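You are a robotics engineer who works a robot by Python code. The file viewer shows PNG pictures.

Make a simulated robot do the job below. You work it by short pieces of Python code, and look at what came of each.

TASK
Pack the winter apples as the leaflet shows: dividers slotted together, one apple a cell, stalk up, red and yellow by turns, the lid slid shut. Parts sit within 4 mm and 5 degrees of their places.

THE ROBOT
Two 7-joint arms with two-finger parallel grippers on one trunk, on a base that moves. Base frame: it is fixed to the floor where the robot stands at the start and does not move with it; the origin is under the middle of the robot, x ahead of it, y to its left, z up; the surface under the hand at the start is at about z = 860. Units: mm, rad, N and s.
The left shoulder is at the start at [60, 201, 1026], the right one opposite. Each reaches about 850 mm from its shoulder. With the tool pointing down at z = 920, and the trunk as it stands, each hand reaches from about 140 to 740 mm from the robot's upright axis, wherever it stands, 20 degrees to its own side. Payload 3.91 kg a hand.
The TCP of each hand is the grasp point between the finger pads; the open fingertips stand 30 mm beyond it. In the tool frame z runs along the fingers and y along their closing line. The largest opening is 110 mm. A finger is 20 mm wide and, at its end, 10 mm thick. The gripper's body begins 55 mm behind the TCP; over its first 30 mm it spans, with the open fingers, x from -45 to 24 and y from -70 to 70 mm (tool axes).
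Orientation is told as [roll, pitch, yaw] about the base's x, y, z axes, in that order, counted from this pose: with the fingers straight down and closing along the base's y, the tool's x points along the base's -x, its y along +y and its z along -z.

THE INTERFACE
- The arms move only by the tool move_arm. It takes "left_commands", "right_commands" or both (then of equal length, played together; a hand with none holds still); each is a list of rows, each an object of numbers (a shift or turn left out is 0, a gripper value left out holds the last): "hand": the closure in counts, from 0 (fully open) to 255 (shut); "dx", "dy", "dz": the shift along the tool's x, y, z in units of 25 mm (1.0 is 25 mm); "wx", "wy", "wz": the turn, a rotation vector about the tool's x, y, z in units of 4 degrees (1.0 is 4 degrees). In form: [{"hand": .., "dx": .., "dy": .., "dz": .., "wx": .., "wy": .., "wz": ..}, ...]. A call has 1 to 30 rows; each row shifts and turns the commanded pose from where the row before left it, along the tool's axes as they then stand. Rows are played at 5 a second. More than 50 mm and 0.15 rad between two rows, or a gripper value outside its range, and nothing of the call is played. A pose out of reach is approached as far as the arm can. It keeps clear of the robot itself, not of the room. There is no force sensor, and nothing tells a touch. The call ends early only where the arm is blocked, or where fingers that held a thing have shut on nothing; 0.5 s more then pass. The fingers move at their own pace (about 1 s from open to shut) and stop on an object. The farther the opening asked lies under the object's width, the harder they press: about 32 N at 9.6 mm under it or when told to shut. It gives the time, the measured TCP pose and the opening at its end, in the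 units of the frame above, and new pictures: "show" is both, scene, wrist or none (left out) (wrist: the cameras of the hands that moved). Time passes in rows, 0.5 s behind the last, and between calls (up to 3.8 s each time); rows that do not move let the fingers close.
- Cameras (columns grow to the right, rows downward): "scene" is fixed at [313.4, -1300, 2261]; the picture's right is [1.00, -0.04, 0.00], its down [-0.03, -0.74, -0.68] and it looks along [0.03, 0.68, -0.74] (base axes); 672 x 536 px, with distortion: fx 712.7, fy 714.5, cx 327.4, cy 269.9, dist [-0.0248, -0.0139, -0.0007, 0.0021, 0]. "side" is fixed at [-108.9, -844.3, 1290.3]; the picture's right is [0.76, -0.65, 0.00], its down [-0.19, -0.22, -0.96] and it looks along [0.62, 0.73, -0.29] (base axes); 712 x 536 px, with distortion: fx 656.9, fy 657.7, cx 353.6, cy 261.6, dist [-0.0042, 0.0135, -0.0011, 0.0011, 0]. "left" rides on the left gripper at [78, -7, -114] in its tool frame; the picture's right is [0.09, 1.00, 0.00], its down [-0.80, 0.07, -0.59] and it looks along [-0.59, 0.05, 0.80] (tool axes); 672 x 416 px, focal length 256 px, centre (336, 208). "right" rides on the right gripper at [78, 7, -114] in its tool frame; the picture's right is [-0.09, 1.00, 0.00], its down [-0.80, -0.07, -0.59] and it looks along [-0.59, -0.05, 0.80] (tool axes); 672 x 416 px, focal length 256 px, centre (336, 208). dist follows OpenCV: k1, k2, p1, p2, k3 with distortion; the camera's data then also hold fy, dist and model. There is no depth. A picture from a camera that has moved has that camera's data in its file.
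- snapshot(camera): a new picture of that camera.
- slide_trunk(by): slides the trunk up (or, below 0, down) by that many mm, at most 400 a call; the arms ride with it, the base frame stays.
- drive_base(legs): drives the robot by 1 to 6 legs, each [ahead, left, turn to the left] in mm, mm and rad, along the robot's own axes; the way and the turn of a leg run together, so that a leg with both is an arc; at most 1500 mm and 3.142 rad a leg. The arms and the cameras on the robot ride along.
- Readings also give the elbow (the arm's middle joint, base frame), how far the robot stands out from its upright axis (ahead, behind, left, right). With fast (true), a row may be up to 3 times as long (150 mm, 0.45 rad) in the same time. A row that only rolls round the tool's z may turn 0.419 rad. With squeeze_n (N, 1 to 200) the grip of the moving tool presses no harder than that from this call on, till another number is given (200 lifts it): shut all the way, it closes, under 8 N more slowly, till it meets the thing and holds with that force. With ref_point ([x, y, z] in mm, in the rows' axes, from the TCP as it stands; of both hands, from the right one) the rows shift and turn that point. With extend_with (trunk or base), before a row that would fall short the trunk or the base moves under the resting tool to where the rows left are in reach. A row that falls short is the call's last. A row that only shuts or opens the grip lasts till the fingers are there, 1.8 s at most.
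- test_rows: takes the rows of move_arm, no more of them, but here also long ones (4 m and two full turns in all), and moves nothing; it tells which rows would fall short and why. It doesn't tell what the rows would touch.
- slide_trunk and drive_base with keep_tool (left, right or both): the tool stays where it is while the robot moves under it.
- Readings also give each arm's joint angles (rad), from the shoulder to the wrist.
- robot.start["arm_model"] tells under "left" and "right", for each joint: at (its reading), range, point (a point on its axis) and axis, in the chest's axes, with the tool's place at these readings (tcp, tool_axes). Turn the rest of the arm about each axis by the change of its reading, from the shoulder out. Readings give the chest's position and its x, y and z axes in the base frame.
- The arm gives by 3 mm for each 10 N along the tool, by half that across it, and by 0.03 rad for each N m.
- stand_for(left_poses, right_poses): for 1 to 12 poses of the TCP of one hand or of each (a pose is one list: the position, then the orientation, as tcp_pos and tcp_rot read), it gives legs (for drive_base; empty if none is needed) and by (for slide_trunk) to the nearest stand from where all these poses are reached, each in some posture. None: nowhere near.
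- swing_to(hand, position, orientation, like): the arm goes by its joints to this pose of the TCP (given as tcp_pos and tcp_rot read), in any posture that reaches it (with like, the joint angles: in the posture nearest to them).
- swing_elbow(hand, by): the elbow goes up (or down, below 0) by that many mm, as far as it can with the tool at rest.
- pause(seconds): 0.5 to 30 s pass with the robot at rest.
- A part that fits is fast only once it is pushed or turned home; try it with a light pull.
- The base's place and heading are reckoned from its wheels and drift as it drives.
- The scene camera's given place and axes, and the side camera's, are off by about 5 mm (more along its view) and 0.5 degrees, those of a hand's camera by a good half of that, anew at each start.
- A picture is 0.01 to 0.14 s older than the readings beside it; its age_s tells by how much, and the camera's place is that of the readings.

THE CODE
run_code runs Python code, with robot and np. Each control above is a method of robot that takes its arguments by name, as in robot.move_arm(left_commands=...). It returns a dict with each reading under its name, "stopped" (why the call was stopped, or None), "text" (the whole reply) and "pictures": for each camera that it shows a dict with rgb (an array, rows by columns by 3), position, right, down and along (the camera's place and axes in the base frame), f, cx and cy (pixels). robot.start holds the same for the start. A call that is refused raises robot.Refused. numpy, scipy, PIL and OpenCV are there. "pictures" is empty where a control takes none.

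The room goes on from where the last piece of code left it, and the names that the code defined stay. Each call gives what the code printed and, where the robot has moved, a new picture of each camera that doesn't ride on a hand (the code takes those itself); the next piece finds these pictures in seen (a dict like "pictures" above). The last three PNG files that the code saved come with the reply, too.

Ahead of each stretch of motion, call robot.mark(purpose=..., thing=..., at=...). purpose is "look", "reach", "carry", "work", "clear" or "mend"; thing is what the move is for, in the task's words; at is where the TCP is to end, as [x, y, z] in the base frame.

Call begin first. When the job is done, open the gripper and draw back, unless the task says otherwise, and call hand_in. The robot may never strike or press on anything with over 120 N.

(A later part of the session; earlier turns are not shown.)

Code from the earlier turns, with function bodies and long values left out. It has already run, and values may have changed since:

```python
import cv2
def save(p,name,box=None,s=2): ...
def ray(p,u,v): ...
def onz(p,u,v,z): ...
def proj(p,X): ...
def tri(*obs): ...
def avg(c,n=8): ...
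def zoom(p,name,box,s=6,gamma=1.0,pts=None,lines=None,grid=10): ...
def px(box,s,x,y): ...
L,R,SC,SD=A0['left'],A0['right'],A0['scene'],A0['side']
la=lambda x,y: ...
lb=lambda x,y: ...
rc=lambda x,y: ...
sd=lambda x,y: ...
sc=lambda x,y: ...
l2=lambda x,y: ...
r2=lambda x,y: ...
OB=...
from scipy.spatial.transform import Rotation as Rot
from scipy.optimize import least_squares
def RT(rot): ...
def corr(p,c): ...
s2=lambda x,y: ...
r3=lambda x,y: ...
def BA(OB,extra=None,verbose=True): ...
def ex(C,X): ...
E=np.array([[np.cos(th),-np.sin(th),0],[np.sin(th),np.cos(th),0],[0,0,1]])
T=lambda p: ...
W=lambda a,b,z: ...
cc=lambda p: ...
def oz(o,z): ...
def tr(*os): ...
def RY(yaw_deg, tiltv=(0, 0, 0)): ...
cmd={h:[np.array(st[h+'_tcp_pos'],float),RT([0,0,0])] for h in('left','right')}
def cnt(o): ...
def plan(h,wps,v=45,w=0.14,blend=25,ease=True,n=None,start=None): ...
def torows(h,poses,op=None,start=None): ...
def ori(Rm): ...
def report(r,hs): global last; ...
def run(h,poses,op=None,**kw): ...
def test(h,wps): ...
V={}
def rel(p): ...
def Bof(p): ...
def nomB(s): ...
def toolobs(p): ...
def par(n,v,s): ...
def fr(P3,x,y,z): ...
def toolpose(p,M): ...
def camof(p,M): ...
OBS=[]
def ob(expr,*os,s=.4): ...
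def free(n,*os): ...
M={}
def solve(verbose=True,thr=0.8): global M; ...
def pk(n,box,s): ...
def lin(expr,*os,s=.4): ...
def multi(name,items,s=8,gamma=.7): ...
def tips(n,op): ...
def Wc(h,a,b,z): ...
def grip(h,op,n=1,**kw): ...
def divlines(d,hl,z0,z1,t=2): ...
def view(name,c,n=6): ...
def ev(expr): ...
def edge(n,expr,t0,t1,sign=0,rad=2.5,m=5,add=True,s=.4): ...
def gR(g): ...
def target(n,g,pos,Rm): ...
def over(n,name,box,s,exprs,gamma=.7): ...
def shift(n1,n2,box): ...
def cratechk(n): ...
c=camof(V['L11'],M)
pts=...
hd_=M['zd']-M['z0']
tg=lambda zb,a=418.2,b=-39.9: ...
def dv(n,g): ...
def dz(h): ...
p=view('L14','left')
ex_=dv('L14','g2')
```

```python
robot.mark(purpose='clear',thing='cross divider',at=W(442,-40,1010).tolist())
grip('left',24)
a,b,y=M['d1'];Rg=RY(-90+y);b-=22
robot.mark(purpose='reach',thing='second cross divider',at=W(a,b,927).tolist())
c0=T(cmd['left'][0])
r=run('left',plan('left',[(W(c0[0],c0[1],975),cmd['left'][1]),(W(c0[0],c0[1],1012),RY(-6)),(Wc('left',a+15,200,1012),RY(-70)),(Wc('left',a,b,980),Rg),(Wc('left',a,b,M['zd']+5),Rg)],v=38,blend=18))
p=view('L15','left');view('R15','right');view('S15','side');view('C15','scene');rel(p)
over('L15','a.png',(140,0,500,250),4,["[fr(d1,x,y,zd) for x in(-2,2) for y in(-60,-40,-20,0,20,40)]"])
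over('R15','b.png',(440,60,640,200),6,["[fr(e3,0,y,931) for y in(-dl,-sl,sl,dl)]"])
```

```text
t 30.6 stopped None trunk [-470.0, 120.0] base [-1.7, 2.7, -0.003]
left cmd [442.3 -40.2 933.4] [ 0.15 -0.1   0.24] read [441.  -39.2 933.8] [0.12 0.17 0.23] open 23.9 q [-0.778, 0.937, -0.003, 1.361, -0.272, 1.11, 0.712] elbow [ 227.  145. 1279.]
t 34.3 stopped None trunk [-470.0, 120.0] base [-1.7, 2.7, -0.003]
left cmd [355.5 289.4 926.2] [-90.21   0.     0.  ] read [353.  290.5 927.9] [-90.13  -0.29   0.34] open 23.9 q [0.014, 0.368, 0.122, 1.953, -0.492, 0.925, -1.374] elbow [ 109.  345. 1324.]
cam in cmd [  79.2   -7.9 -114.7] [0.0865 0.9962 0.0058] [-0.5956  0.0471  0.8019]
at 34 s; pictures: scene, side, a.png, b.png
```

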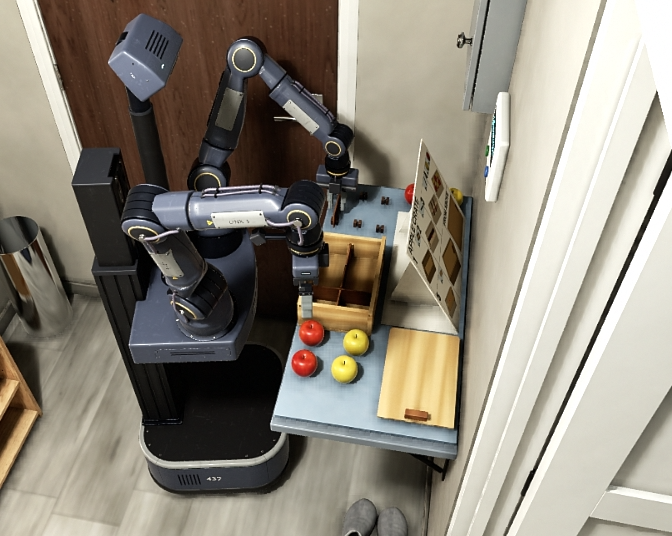

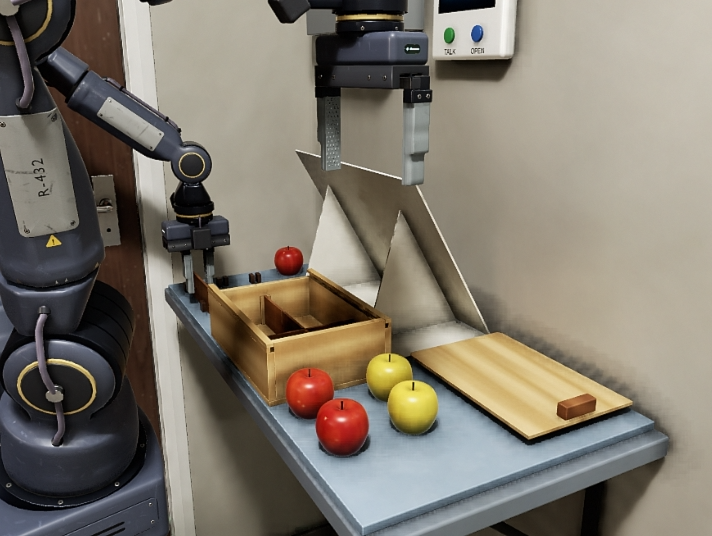

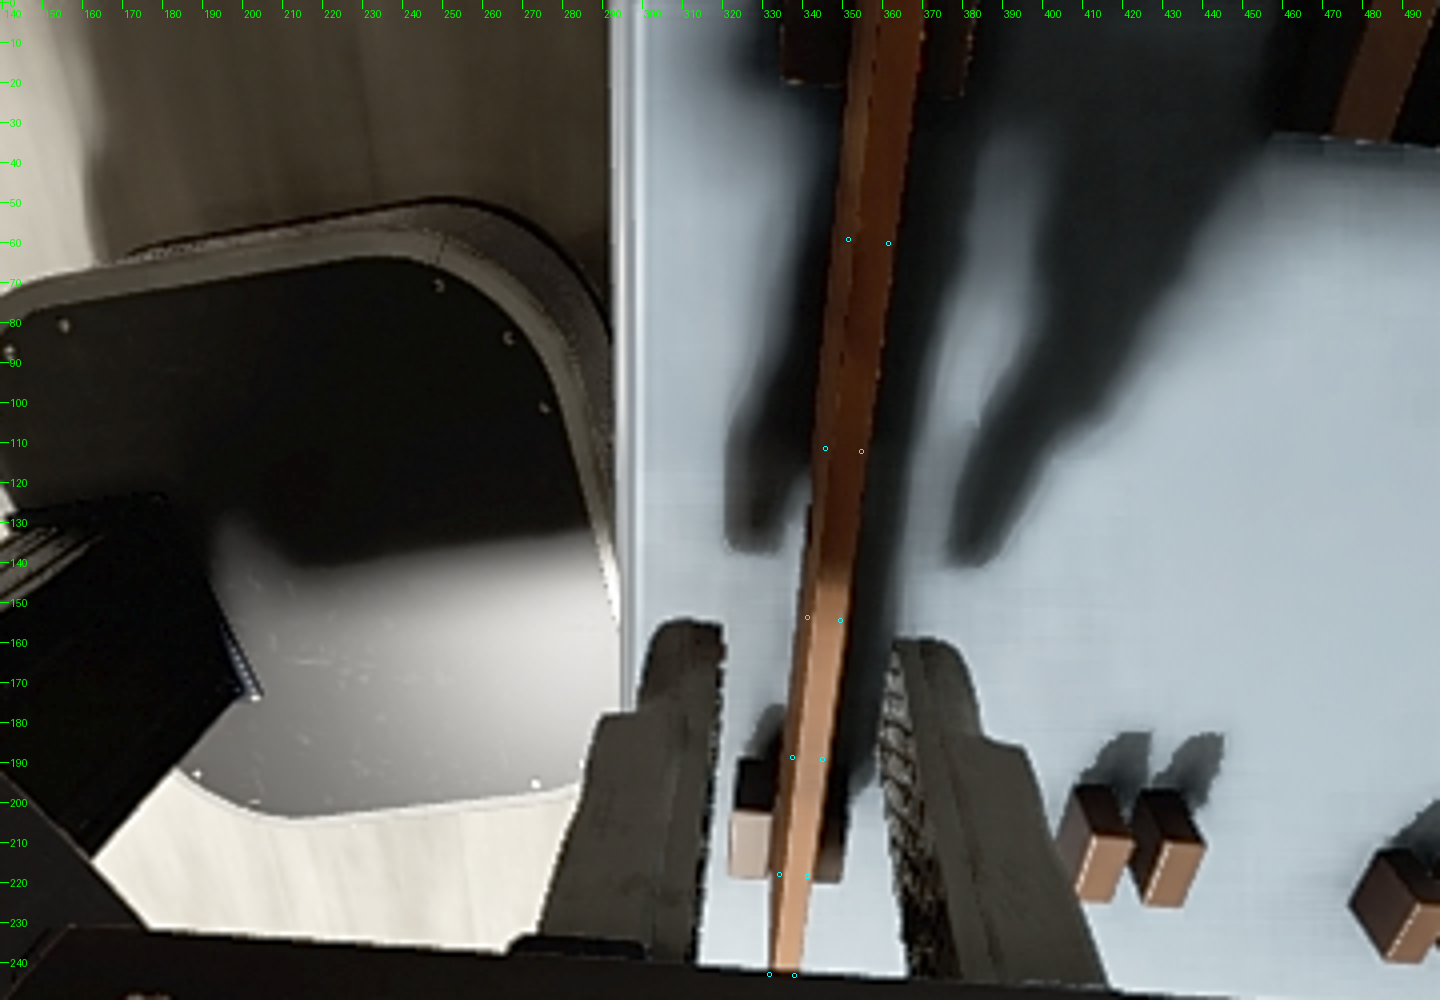

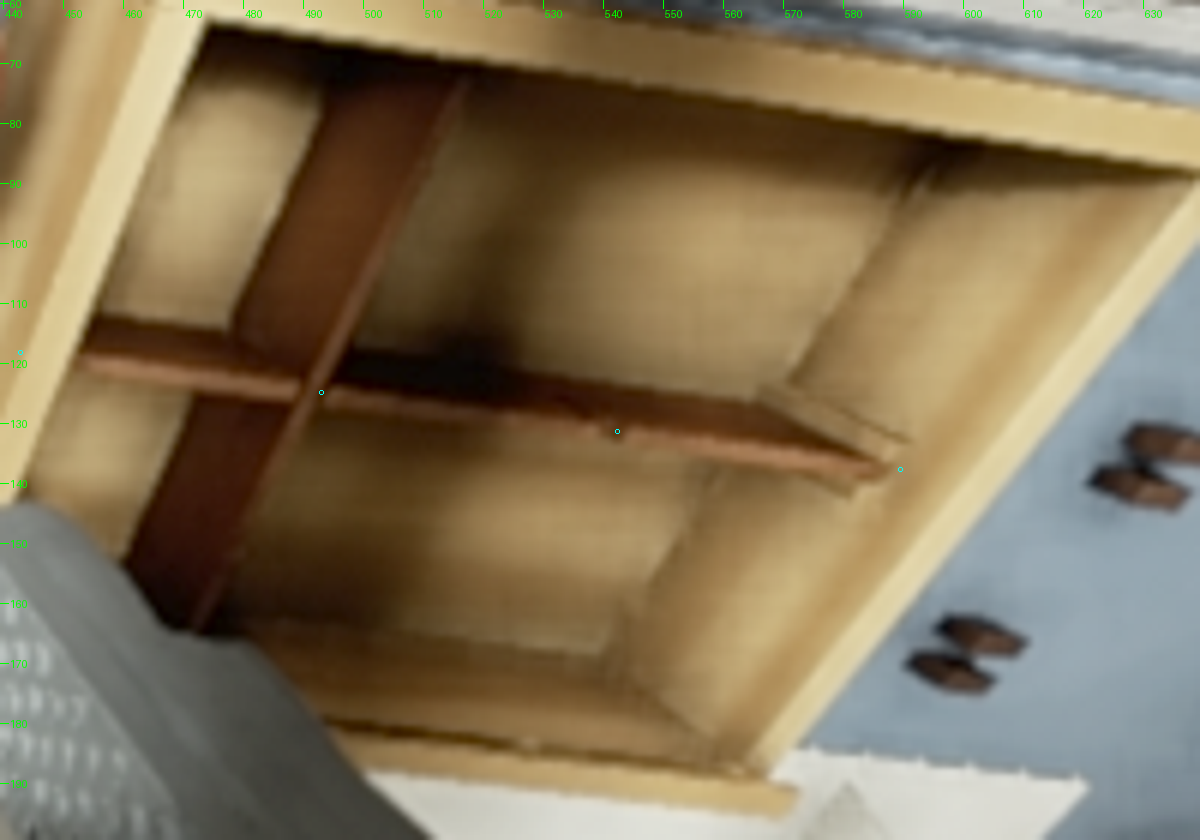

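```python
grip('left',0)
sb=41.6
robot.mark(purpose='carry',thing='second cross divider',at=W(441,sb,936).tolist())
pe,Re=tg(963,418.5,sb)
r=run('left',plan('left',[(Wc('left',a,b,990),Rg),(Wc('left',a+15,245,1030),RY(-78)),(pe+W(0,10,13),RY(-3)),(pe,Re)],v=38,blend=16))
p=view('L16','left');view('R16','right');view('S16','side');rel(p)
par('g1',[23.2,0,5.3,0,0,0],[1.5,.3,1,.5,1,.3])
ex_=dv('L16','g1')
over('L16','a.png',(180,0,520,250),4,ex_,.6);over('R16','b.png',(490,50,650,210),8,ex_);over('S16','c.png',(200,220,400,360),7,ex_)
```

```text
t 35.0 stopped None trunk [-470.0, 120.0] base [-1.7, 2.7, -0.003]
left cmd [355.5 289.4 926.2] [-90.21   0.     0.  ] read [353.  290.4 927.4] [-90.24  -0.17  -0.17] open 2.9 q [0.012, 0.365, 0.12, 1.96, -0.496, 0.915, -1.368] elbow [ 109.  344. 1321.]
t 38.4 stopped None trunk [-470.0, 120.0] base [-1.7, 2.7, -0.003]
left cmd [ 442.6   41.5 1016.4] [ 0.15 -0.1   0.24] read [ 440.6   42.8 1018.4] [-0.06 -0.23  0.29] open 2.6 q [-0.663, 0.705, 0.026, 1.4, -0.291, 1.276, 0.585] elbow [ 195.  210. 1311.]
cam in cmd [  78.8   -5.6 -114.8] [0.0834 0.9965 0.0048] [-0.592   0.0457  0.8047]
at 38 s; pictures: scene, side, a.png, b.png, c.png
```

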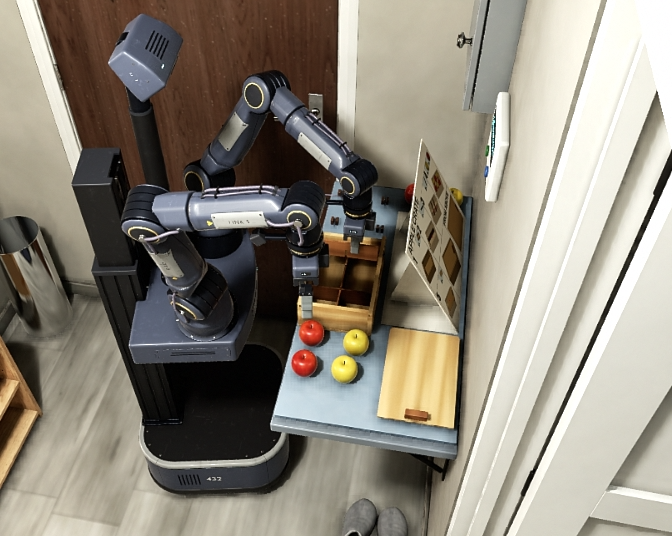

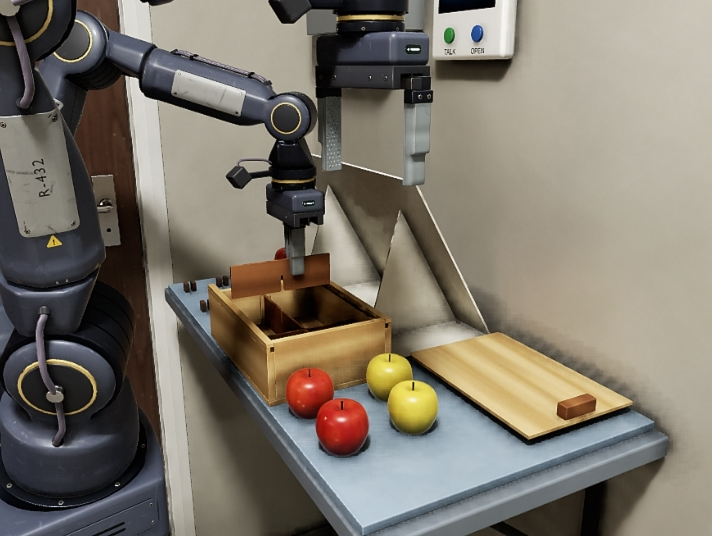

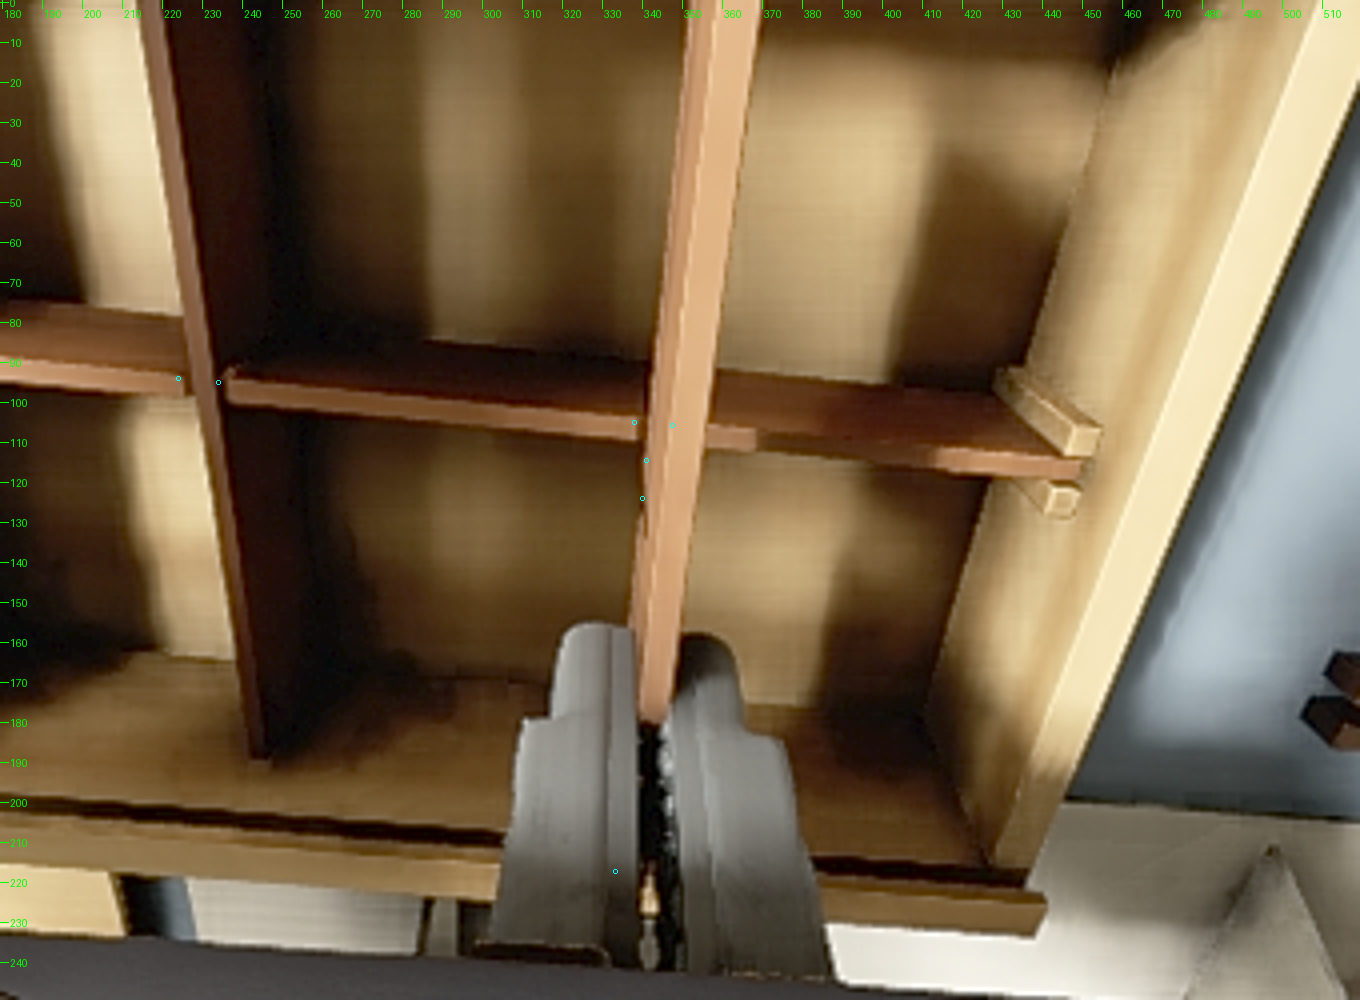

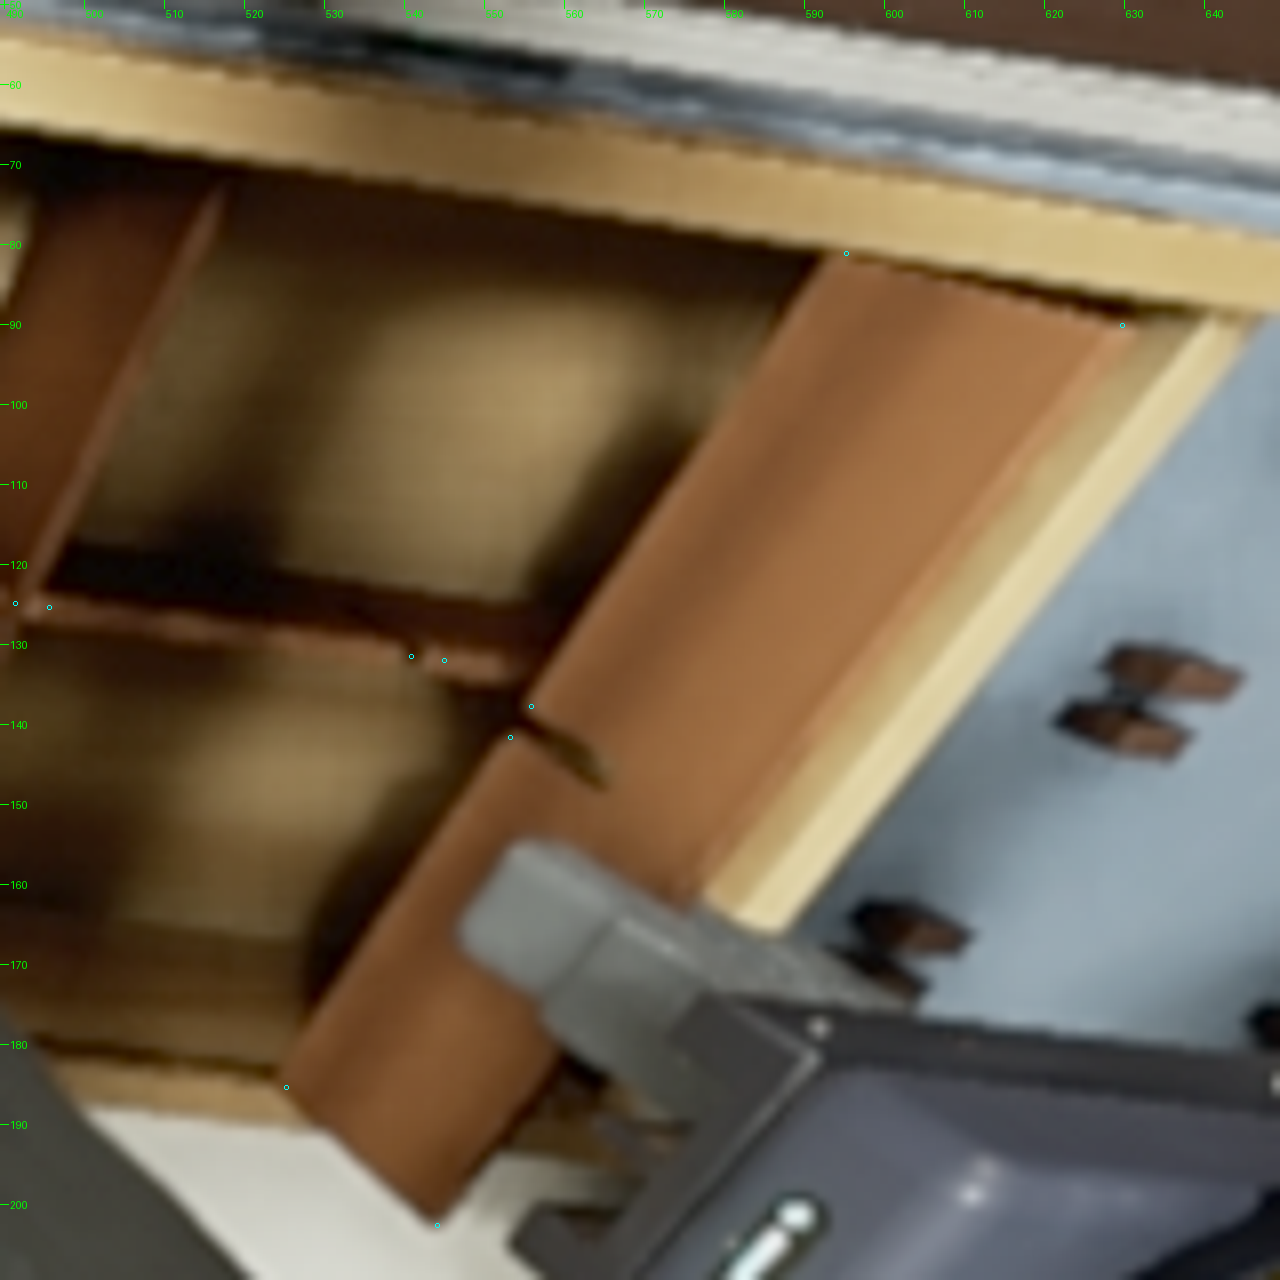

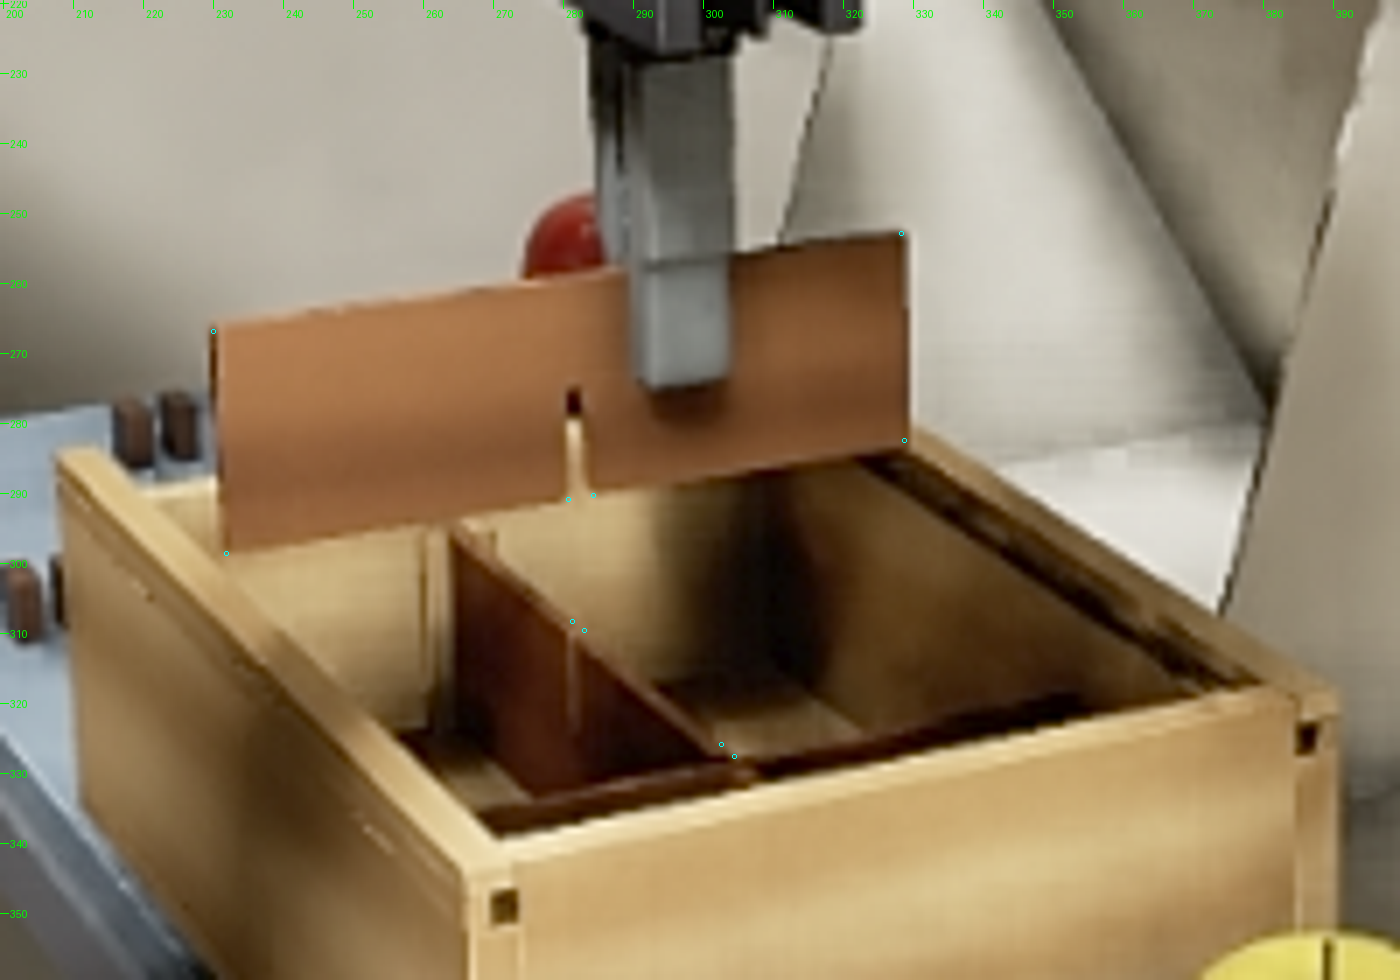

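```python
par('e4',[417.8,1.2,0],[1,1,.5])
l16=pk('L16',(180,0),4);r16=pk('R16',(490,50),8);s16=pk('S16',(200,220),7)
ob('fr(e4,0,-sl,zl)',l16(206,381));ob('fr(e4,0,dl,zl)',l16(1080,469));ob('fr(e4,0,sl,zl)',r16(419,657))
ob('fr(crate,hw,hl,zt)',l16(1035,937));ob('fr(crate,hw-lip,hl,zt)',l16(1049,897))
lin('fr(e4,0,-dl,zl),fr(e4,0,dl,zl)',l16(20,368),l16(300,394),l16(500,413),l16(730,436),l16(1000,463))
edge('L16','fr(crate,-hw,hl,ze),fr(crate,hw,hl,ze)',.4,.85,rad=3.5);edge('L16','fr(crate,-hw,hl-t,ze),fr(crate,hw,hl-t,ze)',.25,.7,rad=3.5);edge('L16','fr(crate,hw,-hl,zt),fr(crate,hw,hl,zt)',.85,.97,rad=3.5,m=2);edge('L16','fr(crate,hw,-hl,zt),fr(crate,hw,hl,zt)',.3,.42,rad=3.5,m=3)
edge('R16','fr(crate,-hw,-hl+t,zt),fr(crate,hw,-hl+t,zt)',.1,.38,m=3);edge('R16','fr(crate,-hw,-hl,zt),fr(crate,-hw,hl,zt)',.1,.9);edge('R16','fr(crate,-hw,hl,ze),fr(crate,hw,hl,ze)',.15,.5,m=3)
ob("hd('L16',g1,-ds,-2,0)",s16(907,235));ob("hd('L16',g1,ds,-2,zd-z0)",s16(229,556),r16(829,251));ob("hd('L16',g1,0,-2,zd-z0)",s16(578,497),r16(518,722));ob("hd('L16',g1,-ds,-2,zd-z0)",r16(274,1083));ob("hd('L16',g1,-ds,2,0)",r16(441,1227));ob("hd('L16',g1,ds,2,0)",r16(1133,324))
edge('L16',"hd('L16',g1,0,dt/2,0),hd('L16',g1,100,dt/2,0)",.05,.5);edge('L16',"hd('L16',g1,0,-dt/2,zd-z0),hd('L16',g1,100,-dt/2,zd-z0)",.25,.5)
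solve(['zt','zf','zl','crate','e3','e4','ds','sl','g1','v_L16'],thr=1.3)
print(T(ev("hd('L16',g1,0,0,zd-z0)")),T(ev("fr(e4,0,sl,zl)")),T(ev("fr(crate,0,sl,zl)")))
c=camof(V['L16'],M);pts=ev("[fr(e4,x,y+d,zl) for x in(-2,2) for y in(-sl,sl) for d in (-sw/2,sw/2)]")
multi('a.png',[(c,(210,70,250,125),pts),(c,(325,80,365,135),pts)],12,.55)
```

```text
L16 fr(crate,-hw,hl,ze),fr(crate,hw,hl,ze) [ 0.2  0.2 -0.  -0.1 -0.2]
L16 fr(crate,-hw,hl-t,ze),fr(crate,hw,hl-t,ze) [0.6 0.5 0.5 0.4 0.5]
L16 fr(crate,hw,-hl,zt),fr(crate,hw,hl,zt) [0.4 0.2]
L16 fr(crate,hw,-hl,zt),fr(crate,hw,hl,zt) [0.7 0.6 0.7]
R16 fr(crate,-hw,-hl+t,zt),fr(crate,hw,-hl+t,zt) [0.1 0.5 0.3]
R16 fr(crate,-hw,-hl,zt),fr(crate,-hw,hl,zt) [-0.1  0.2 -0.  -0.1 -0.1]
R16 fr(crate,-hw,hl,ze),fr(crate,hw,hl,ze) [0.6 0.6 0.4]
L16 hd('L16',g1,0,dt/2,0),hd('L16',g1,100,dt/2,0) [-0.8 -0.3 -0.3 -0.5 -0.4]
L16 hd('L16',g1,0,-dt/2,zd-z0),hd('L16',g1,100,-dt/2,zd-z0) [-0.2 -0.3 -0.2 -0.1 -0.2]
zt [960.08] +- [0.6]
zf [881.11] +- [0.8]
crate [418.7    2.38  -0.14] +- [0.3 0.2 0.1]
ds [79.74] +- [0.2]
sl [41.11] +- [0.2]
e3 [417.69   1.22  -0.01] +- [0.3 0.4 0.1]
zl [930.9] +- [0.9]
g1 [22.72 -0.16  5.46 -0.08 -0.08  0.06] +- [0.4 0.1 0.6 0.2 0.2 0.2]
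e4 [417.82   1.39  -0.28] +- [0.4 0.4 0.1]
v_L16 [-0.32  0.3   0.23 -0.08  0.04 -0.17] +- [0.3 0.3 0.3 0.1 0.1 0.1]
  res fr(crate,-hw,hl,z0) L1 [-1.5  0. ]
  res fr(crate,hw,-hl,z0) R0 [-1.4  0.7]
  res fr(d3,0,-sl-sw/2,zd) L2 [-0.1  1.5]
  res fr(d3,0,-sl,zd) S0 [1.  0.8]
  res fr(crate,-hw,-hl,zt) R5 [2.  0.6]
  res fr(crate,hw-lip,hl,zt) L16 [0.5 1.5]
[418.29245914  41.73500266 963.03366344] [418.02333854  42.49892268 930.89728762] [418.80045166  43.48689514 930.89728762]
at 38 s; pictures: a.png
```

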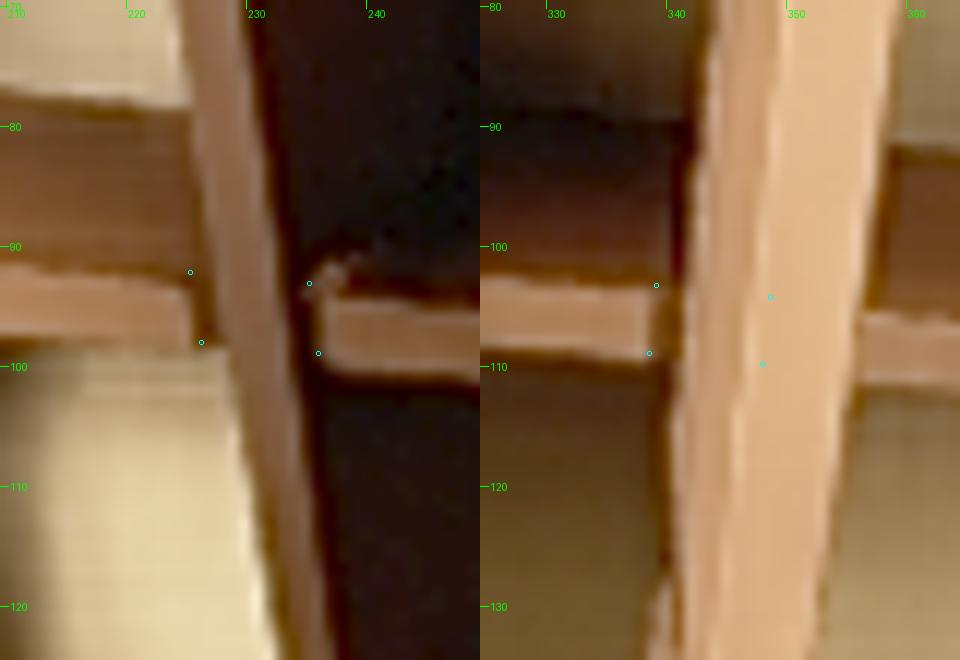

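```python
hd_=M['zd']-M['z0']
tg=lambda zb,a=418.3,b=42.4:target('L16',M['g1'],W(a,b,zb+hd_),RY(-.15))
r=run('left',plan('left',[tg(961,418.6),tg(945,418.5),tg(925),tg(900)],v=7,blend=0))
p=view('L17','left',2);print(dz('left'))
if dz('left')<3:
    r=run('left',plan('left',[tg(880)],v=7,blend=0))
p=view('L18','left');view('R18','right');view('S18','side');rel(p);cratechk('S18')
ex_=dv('L18','g1')
over('L18','a.png',(150,0,540,250),3.5,ex_,.6);over('R18','b.png',(440,50,640,210),5,ex_)
```

```text
t 40.9 stopped None trunk [-470.0, 120.0] base [-1.7, 2.7, -0.003]
left cmd [442.4  42.  953.5] [0.09 0.01 0.06] read [440.7  43.5 954. ] [-0.11 -0.17  0.29] open 2.6 q [-0.637, 0.777, 0.009, 1.499, -0.314, 1.105, 0.599] elbow [ 209.  204. 1301.]
0.5341819655120617
t 42.2 stopped None trunk [-470.0, 120.0] base [-1.7, 2.7, -0.003]
left cmd [442.4  42.  933.5] [0.09 0.01 0.06] read [440.9  42.4 935.1] [-0.28 -0.11  0.29] open 2.6 q [-0.632, 0.803, 0.003, 1.522, -0.321, 1.052, 0.606] elbow [ 218.  201. 1297.]
cam in cmd [  79.5   -6.3 -115.8] [0.0829 0.9966 0.0019] [-0.5903  0.0476  0.8057]
crate shift px [array([0.23, 0.15], dtype=float32), array([0.4 , 0.17], dtype=float32), array([0.24, 0.17], dtype=float32), array([0.3 , 0.11], dtype=float32)]
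at 42 s; pictures: scene, side, a.png, b.png
```

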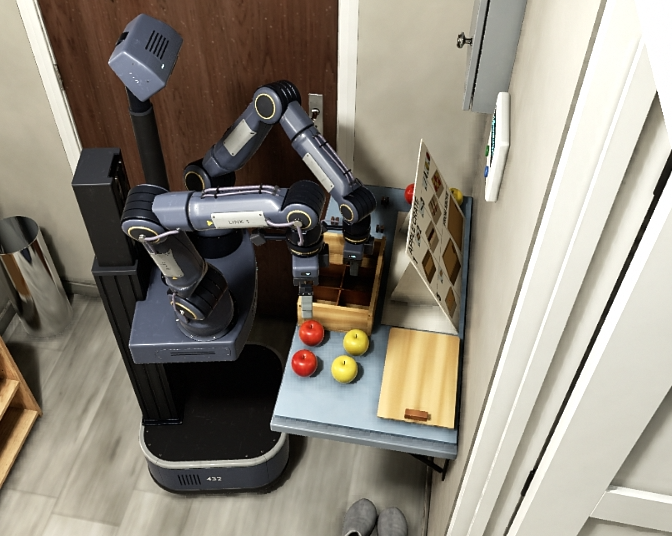

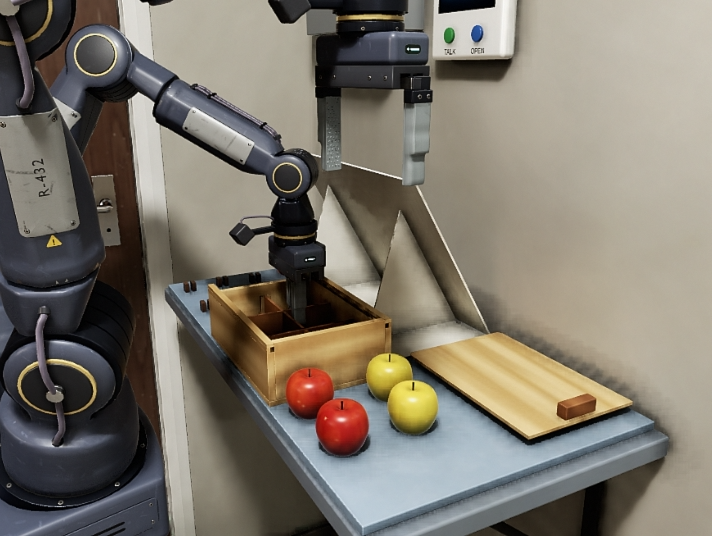

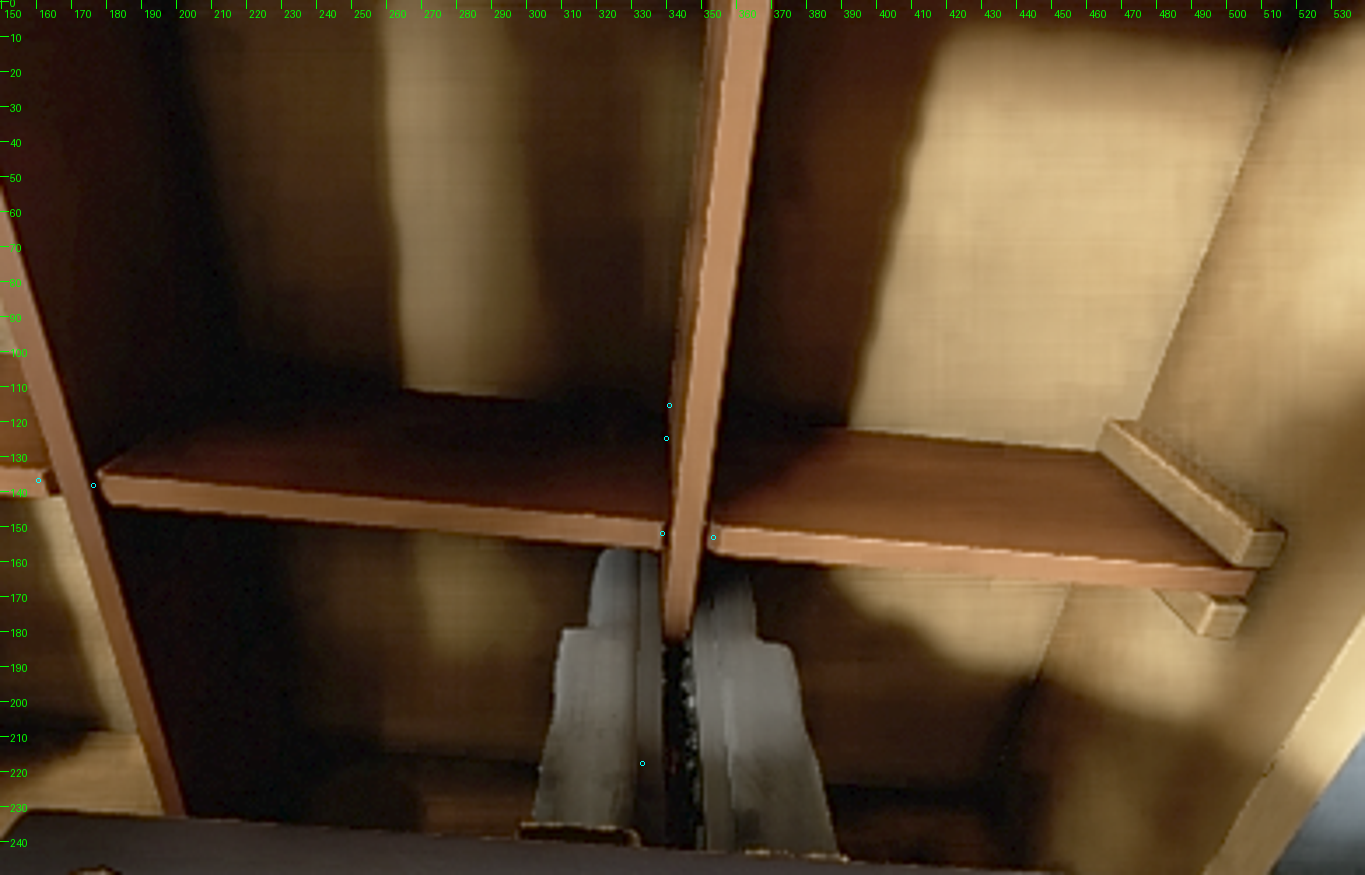

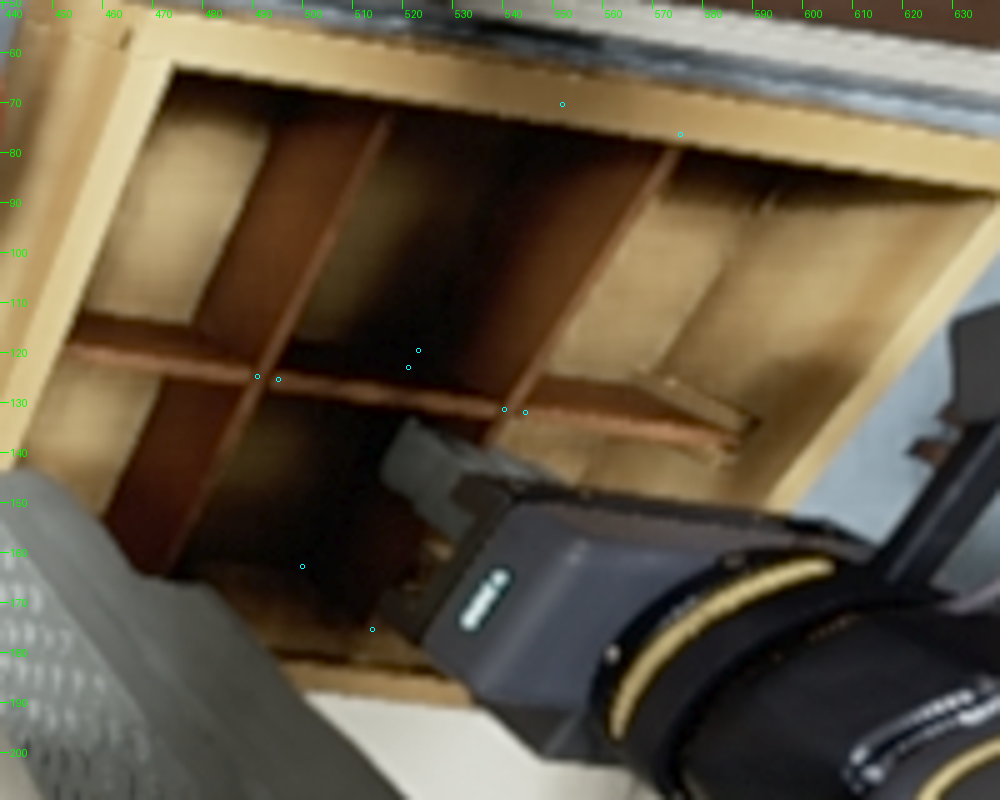

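```python
def tr(*os):
    x,e=tri(*[(camof(o[0],M),o[1],o[2]) for o in os]);return T(x).round(1),e
def oz(o,z): return T(onz(camof(o[0],M),o[1],o[2],z)).round(1)
view('C18','scene')
print('baseboard',oz(l2(868,190),0),oz(l2(880,166),0))
print('table far corner',tr((SD,668,437),sc(828,1340)),'near',oz((SD,361,536),860),oz(sc(84,1215),860))
print('leaf',tr(*OB['leaf_top_l']),oz(sc(629,537),1134),oz(sc(832,853),876),oz(sc(862,390),876))
multi('a.png',[(V['C18'],(255,70,375,200),None),(V['S18'],(70,150,190,280),None)],6)
zoom(V['C18'],'b.png',(110,220,330,510),4,.6)
zoom(V['C18'],'c.png',(400,0,540,220),5,.8)
```

```text
baseboard [365.5 566.9   0. ] [311.2 566.4   0. ]
table far corner (array([ 736. , -409.3,  858.3]), [1.5, 1.5]) near [ 322.9 -387.   860. ] [ 320.  -406.2  860. ]
leaf (array([ 570.5,  331. , 1136. ]), [0.1, 0.1]) [ 574.   -93.5 1134. ] [720.  -88.1 876. ] [720.4 335.8 876. ]
at 42 s; pictures: a.png, b.png, c.png
```

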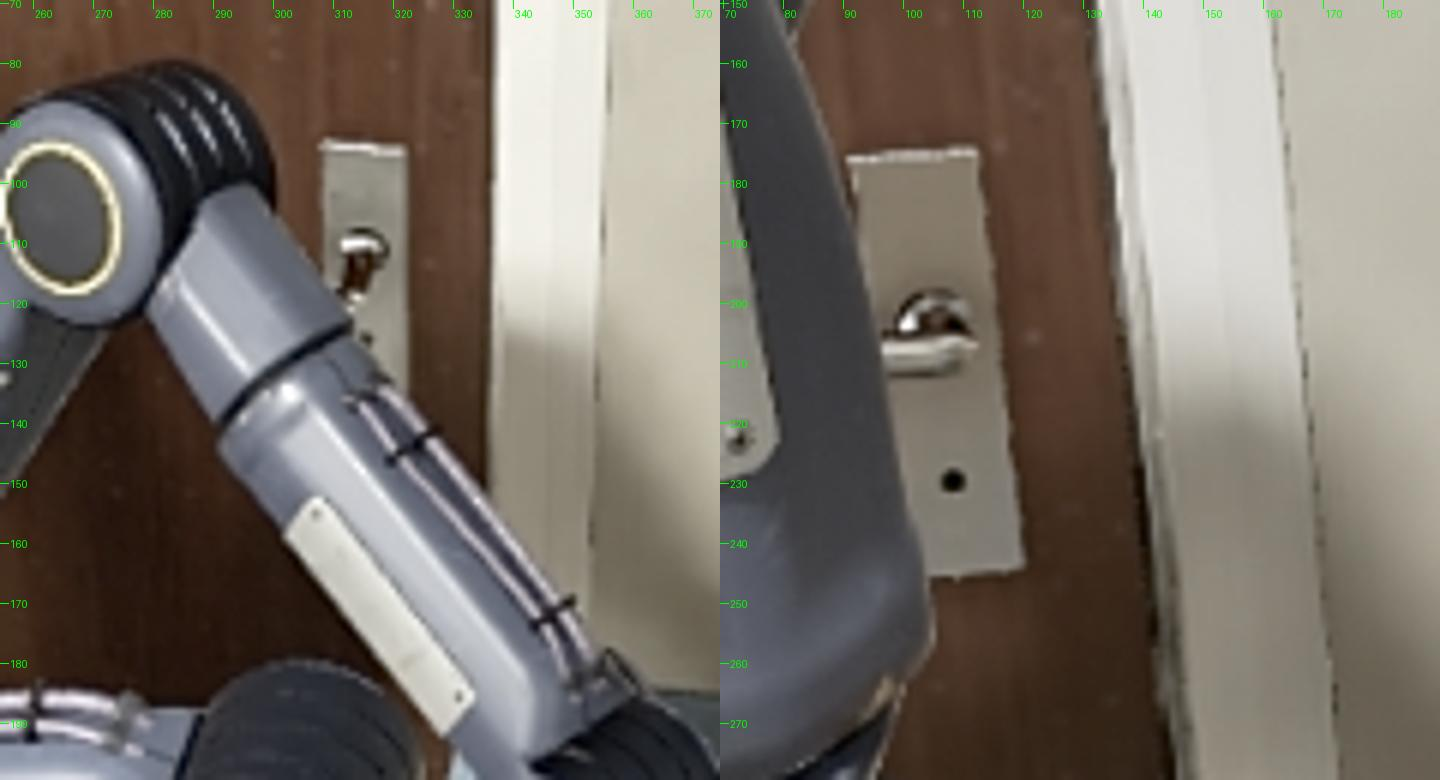

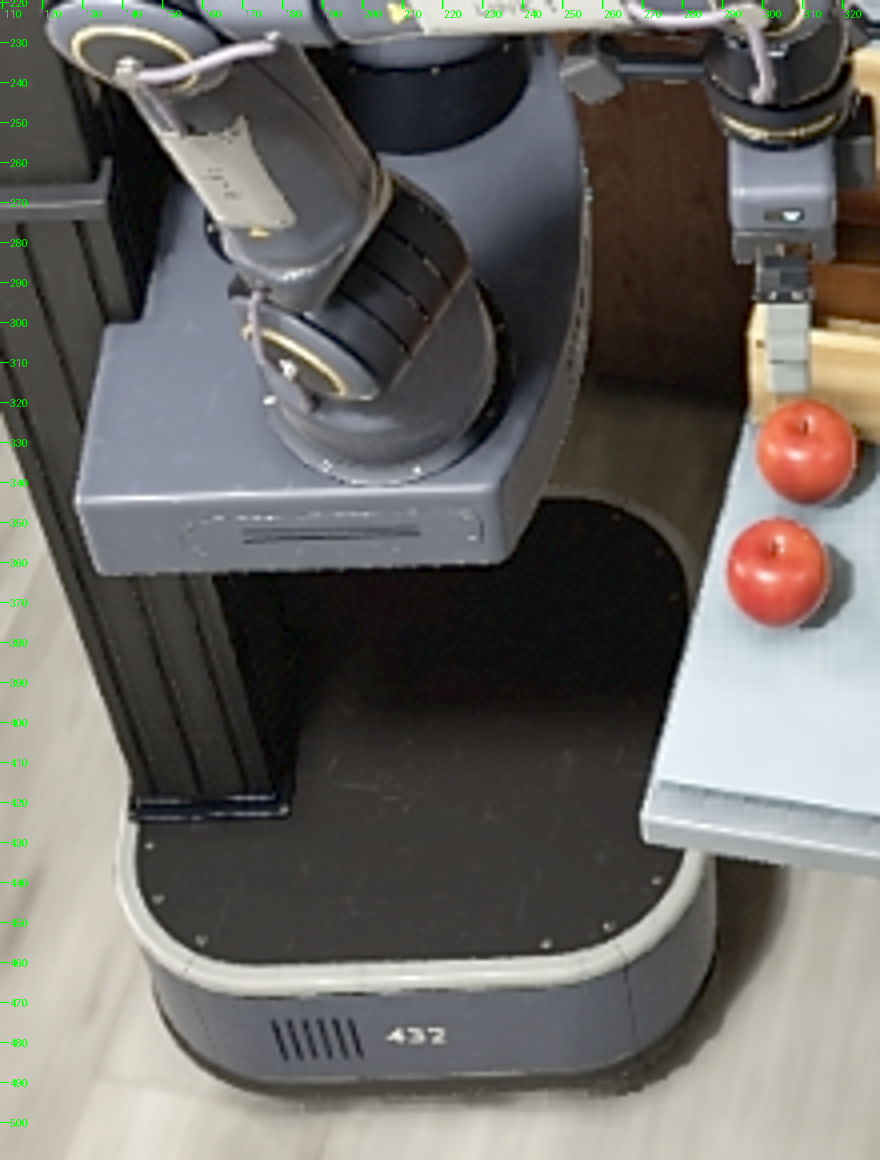

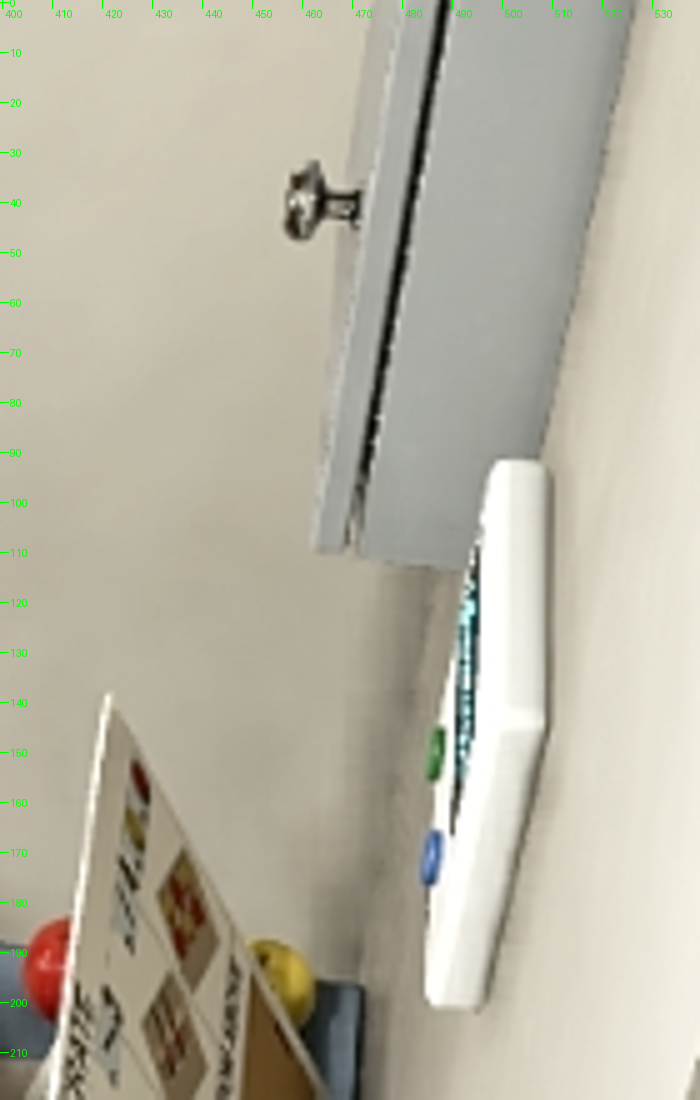

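```python
print('door plate',tr((SC,308.3,93.5),(SD,91,176)),tr((SC,322,94),(SD,112,174.5)),'handle',tr((SC,312,120),(SD,108,208)))
print('chest light',tr((SC,256,270),(V['L1'],168,103)), 'corner',tr((SC,233,341),(SD,152,515)))
print('intercom back',tr((SC,496,201),(SD,515,58)))
# apple profile from the side picture (R1)
c=camof(SD,M);ctr=W(*M['stalkR1'][:2],0)
pts=[ctr+[0,0,z]+s*r_*np.array(c['right']) for z in range(873,935,10) for s in(-1,1) for r_ in (0,29.5)]
zoom(c,'a.png',(305,385,380,465),12,.8,pts=pts)
def appfit(n,ctr,col,rad=38):
    p=V[n];c=camof(p,M);q=proj(c,W(*ctr))[0];a=p['rgb'].astype(float)
    hsv=cv2.cvtColor(p['rgb'],cv2.COLOR_RGB2HSV).astype(int)
    m=((hsv[...,0]<8)|(hsv[...,0]>172))&(hsv[...,1]>130)&(hsv[...,2]>40) if col=='r' else (hsv[...,0]>=23)&(hsv[...,0]<35)&(hsv[...,1]>100)&(hsv[...,2]>35)
    m=cv2.morphologyEx(m.astype(np.uint8),cv2.MORPH_OPEN,np.ones((3,3),np.uint8))
    cs,_=cv2.findContours(m,cv2.RETR_EXTERNAL,cv2.CHAIN_APPROX_NONE)
    k=max(cs,key=lambda k:cv2.pointPolygonTest(k,(float(q[0]),float(q[1])),True))[:,0]
    D=np.array([ray(c,u,v)[1] for u,v in k]);o=c['position']
    f=lambda x:np.linalg.norm(np.cross(W(x[0],x[1],ctr[2])-o,D),axis=1)-x[2]
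    s=least_squares(f,[ctr[0],ctr[1],29],loss='cauchy',f_scale=.7);return s.x.round(1),round(float(np.mean(np.abs(s.fun)<1.5)),2)
for k,col in(('stalkR1','r'),('stalkR2','r'),('stalkY1','y'),('stalkY2','y'),('stalkR3','r')):
    print(k,M[k].round(1),appfit('R0',[*M[k][:2],903],col))
def box(x,y,z,n=5): return np.array(np.meshgrid(np.linspace(*x,n),np.linspace(*y,n+2),np.linspace(*z,n))).reshape(3,-1).T
def handpts(op,s=1):
    an=np.linspace(0,2*np.pi,24)
    return np.vstack([box((-10,10),(op/2,op/2+15),(-55,2)),box((-10,10),(-op/2-15,-op/2),(-55,2)),box((-10,10),(op/2,op/2+10),(2,30)),box((-10,10),(-op/2-10,-op/2),(2,30)),box((-24,24),(-60,60),(-108,-55),7),box((-45,-24),(-18,18),(-104,-56)),box((68,110),(-7*s-17,-7*s+17),(-150,-106)),
      [[38*np.cos(t),38*np.sin(t),z] for t in an for z in(-110,-140,-165)],[[r*np.cos(t),r*np.sin(t),z] for t in an for r,z in((45,-172),(56,-205),(45,-243))]])
LEAF=np.array([[570+150*t,b,1136-260*t] for t in np.linspace(0,1,50) for b in np.linspace(-95,335,70)]+[[528+u*(192-144*t)+t*68*(1-u)-0*t,b,875+t*215] for b in(-10,245) for t in np.linspace(0,1,30) for u in(0,)])
from scipy.spatial import cKDTree
LT=cKDTree(LEAF)
def clear(pose,op=70,s=1):
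    q=(E@(pose[0]+handpts(op,s)@pose[1].T).T).T
    return dict(leaf=round(LT.query(q)[0].min()),back=round(738-q[:,0].max()),left=round(575-q[:,1].max()))
def lean(yaw,l): return RY(yaw)@Rot.from_euler('y',-l,degrees=True).as_matrix()   # top of hand leans toward tool +x (camera side)
def apose(ctr,yaw,l,d=23): 
    Rm=lean(yaw,l);return (W(*ctr)-Rm[:,2]*d,Rm)
print(T(-lean(0,10)[:,2]))
for l in(10,13,16):
    for y in(-30,-45,-60,-75): print(l,y,clear(apose((675,383,905),y,l),76),clear(apose((675,383,1000),y,l),60),clear(apose((568,381,905),y,l),76))
```

```text
door plate (array([ 220.8,  571.1, 1078.8]), [1.2, 1.2]) (array([ 261.7,  575.7, 1078.2]), [0.6, 0.6]) handle (array([ 240.2,  524.2, 1019.5]), [0.8, 0.8])
chest light (array([158.1,  93.5, 808.2]), [2.3, 2.3]) corner (array([ 161.3, -150.1,  786. ]), [7.6, 7.6])
intercom back (array([ 741.4,  -81.1, 1302.2]), [1.7, 1.7])
stalkR1 [ 367.9 -257.7  930.8] (array([ 368.9, -256.8,   28.9]), 0.96)
stalkR2 [ 369.2 -167.6  932. ] (array([ 368.8, -167.7,   28.8]), 0.93)
stalkY1 [ 463.6 -257.6  931.5] (array([ 463.4, -258.2,   28.3]), 0.81)
stalkY2 [ 478.7 -178.2  933.1] (array([ 478.8, -177.7,   28.9]), 0.84)
stalkR3 [568.4 383.  932.6] (array([567. , 380.5,  28.6]), 0.92)
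[-0.17364818 -0.          0.98480775]
10 -30 {'leaf': 3, 'back': 24, 'left': 114} {'leaf': 13, 'back': 24, 'left': 114} {'leaf': 22, 'back': 131, 'left': 116}
10 -45 {'leaf': 4, 'back': 13, 'left': 87} {'leaf': 12, 'back': 13, 'left': 87} {'leaf': 25, 'back': 120, 'left': 89}
10 -60 {'leaf': 17, 'back': 6, 'left': 67} {'leaf': 19, 'back': 6, 'left': 67} {'leaf': 29, 'back': 113, 'left': 69}
10 -75 {'leaf': 17, 'back': 2, 'left': 56} {'leaf': 28, 'back': 2, 'left': 56} {'leaf': 30, 'back': 109, 'left': 58}
13 -30 {'leaf': 1, 'back': 28, 'left': 110} {'leaf': 13, 'back': 28, 'left': 110} {'leaf': 31, 'back': 135, 'left': 112}
13 -45 {'leaf': 9, 'back': 16, 'left': 82} {'leaf': 12, 'back': 16, 'left': 82} {'leaf': 36, 'back': 123, 'left': 84}
13 -60 {'leaf': 23, 'back': 8, 'left': 60} {'leaf': 19, 'back': 8, 'left': 60} {'leaf': 41, 'back': 115, 'left': 62}
13 -75 {'leaf': 21, 'back': 4, 'left': 48} {'leaf': 29, 'back': 4, 'left': 48} {'leaf': 42, 'back': 111, 'left': 50}
16 -30 {'leaf': 1, 'back': 29, 'left': 105} {'leaf': 13, 'back': 32, 'left': 105} {'leaf': 42, 'back': 136, 'left': 107}
16 -45 {'leaf': 14, 'back': 19, 'left': 76} {'leaf': 12, 'back': 19, 'left': 76} {'leaf': 48, 'back': 126, 'left': 78}
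16 -60 {'leaf': 26, 'back': 10, 'left': 54} {'leaf': 18, 'back': 10, 'left': 54} {'leaf': 52, 'back': 117, 'left': 56}
16 -75 {'leaf': 25, 'back': 5, 'left': 41} {'leaf': 28, 'back': 5, 'left': 41} {'leaf': 54, 'back': 112, 'left': 43}
at 42 s; pictures: a.png
```

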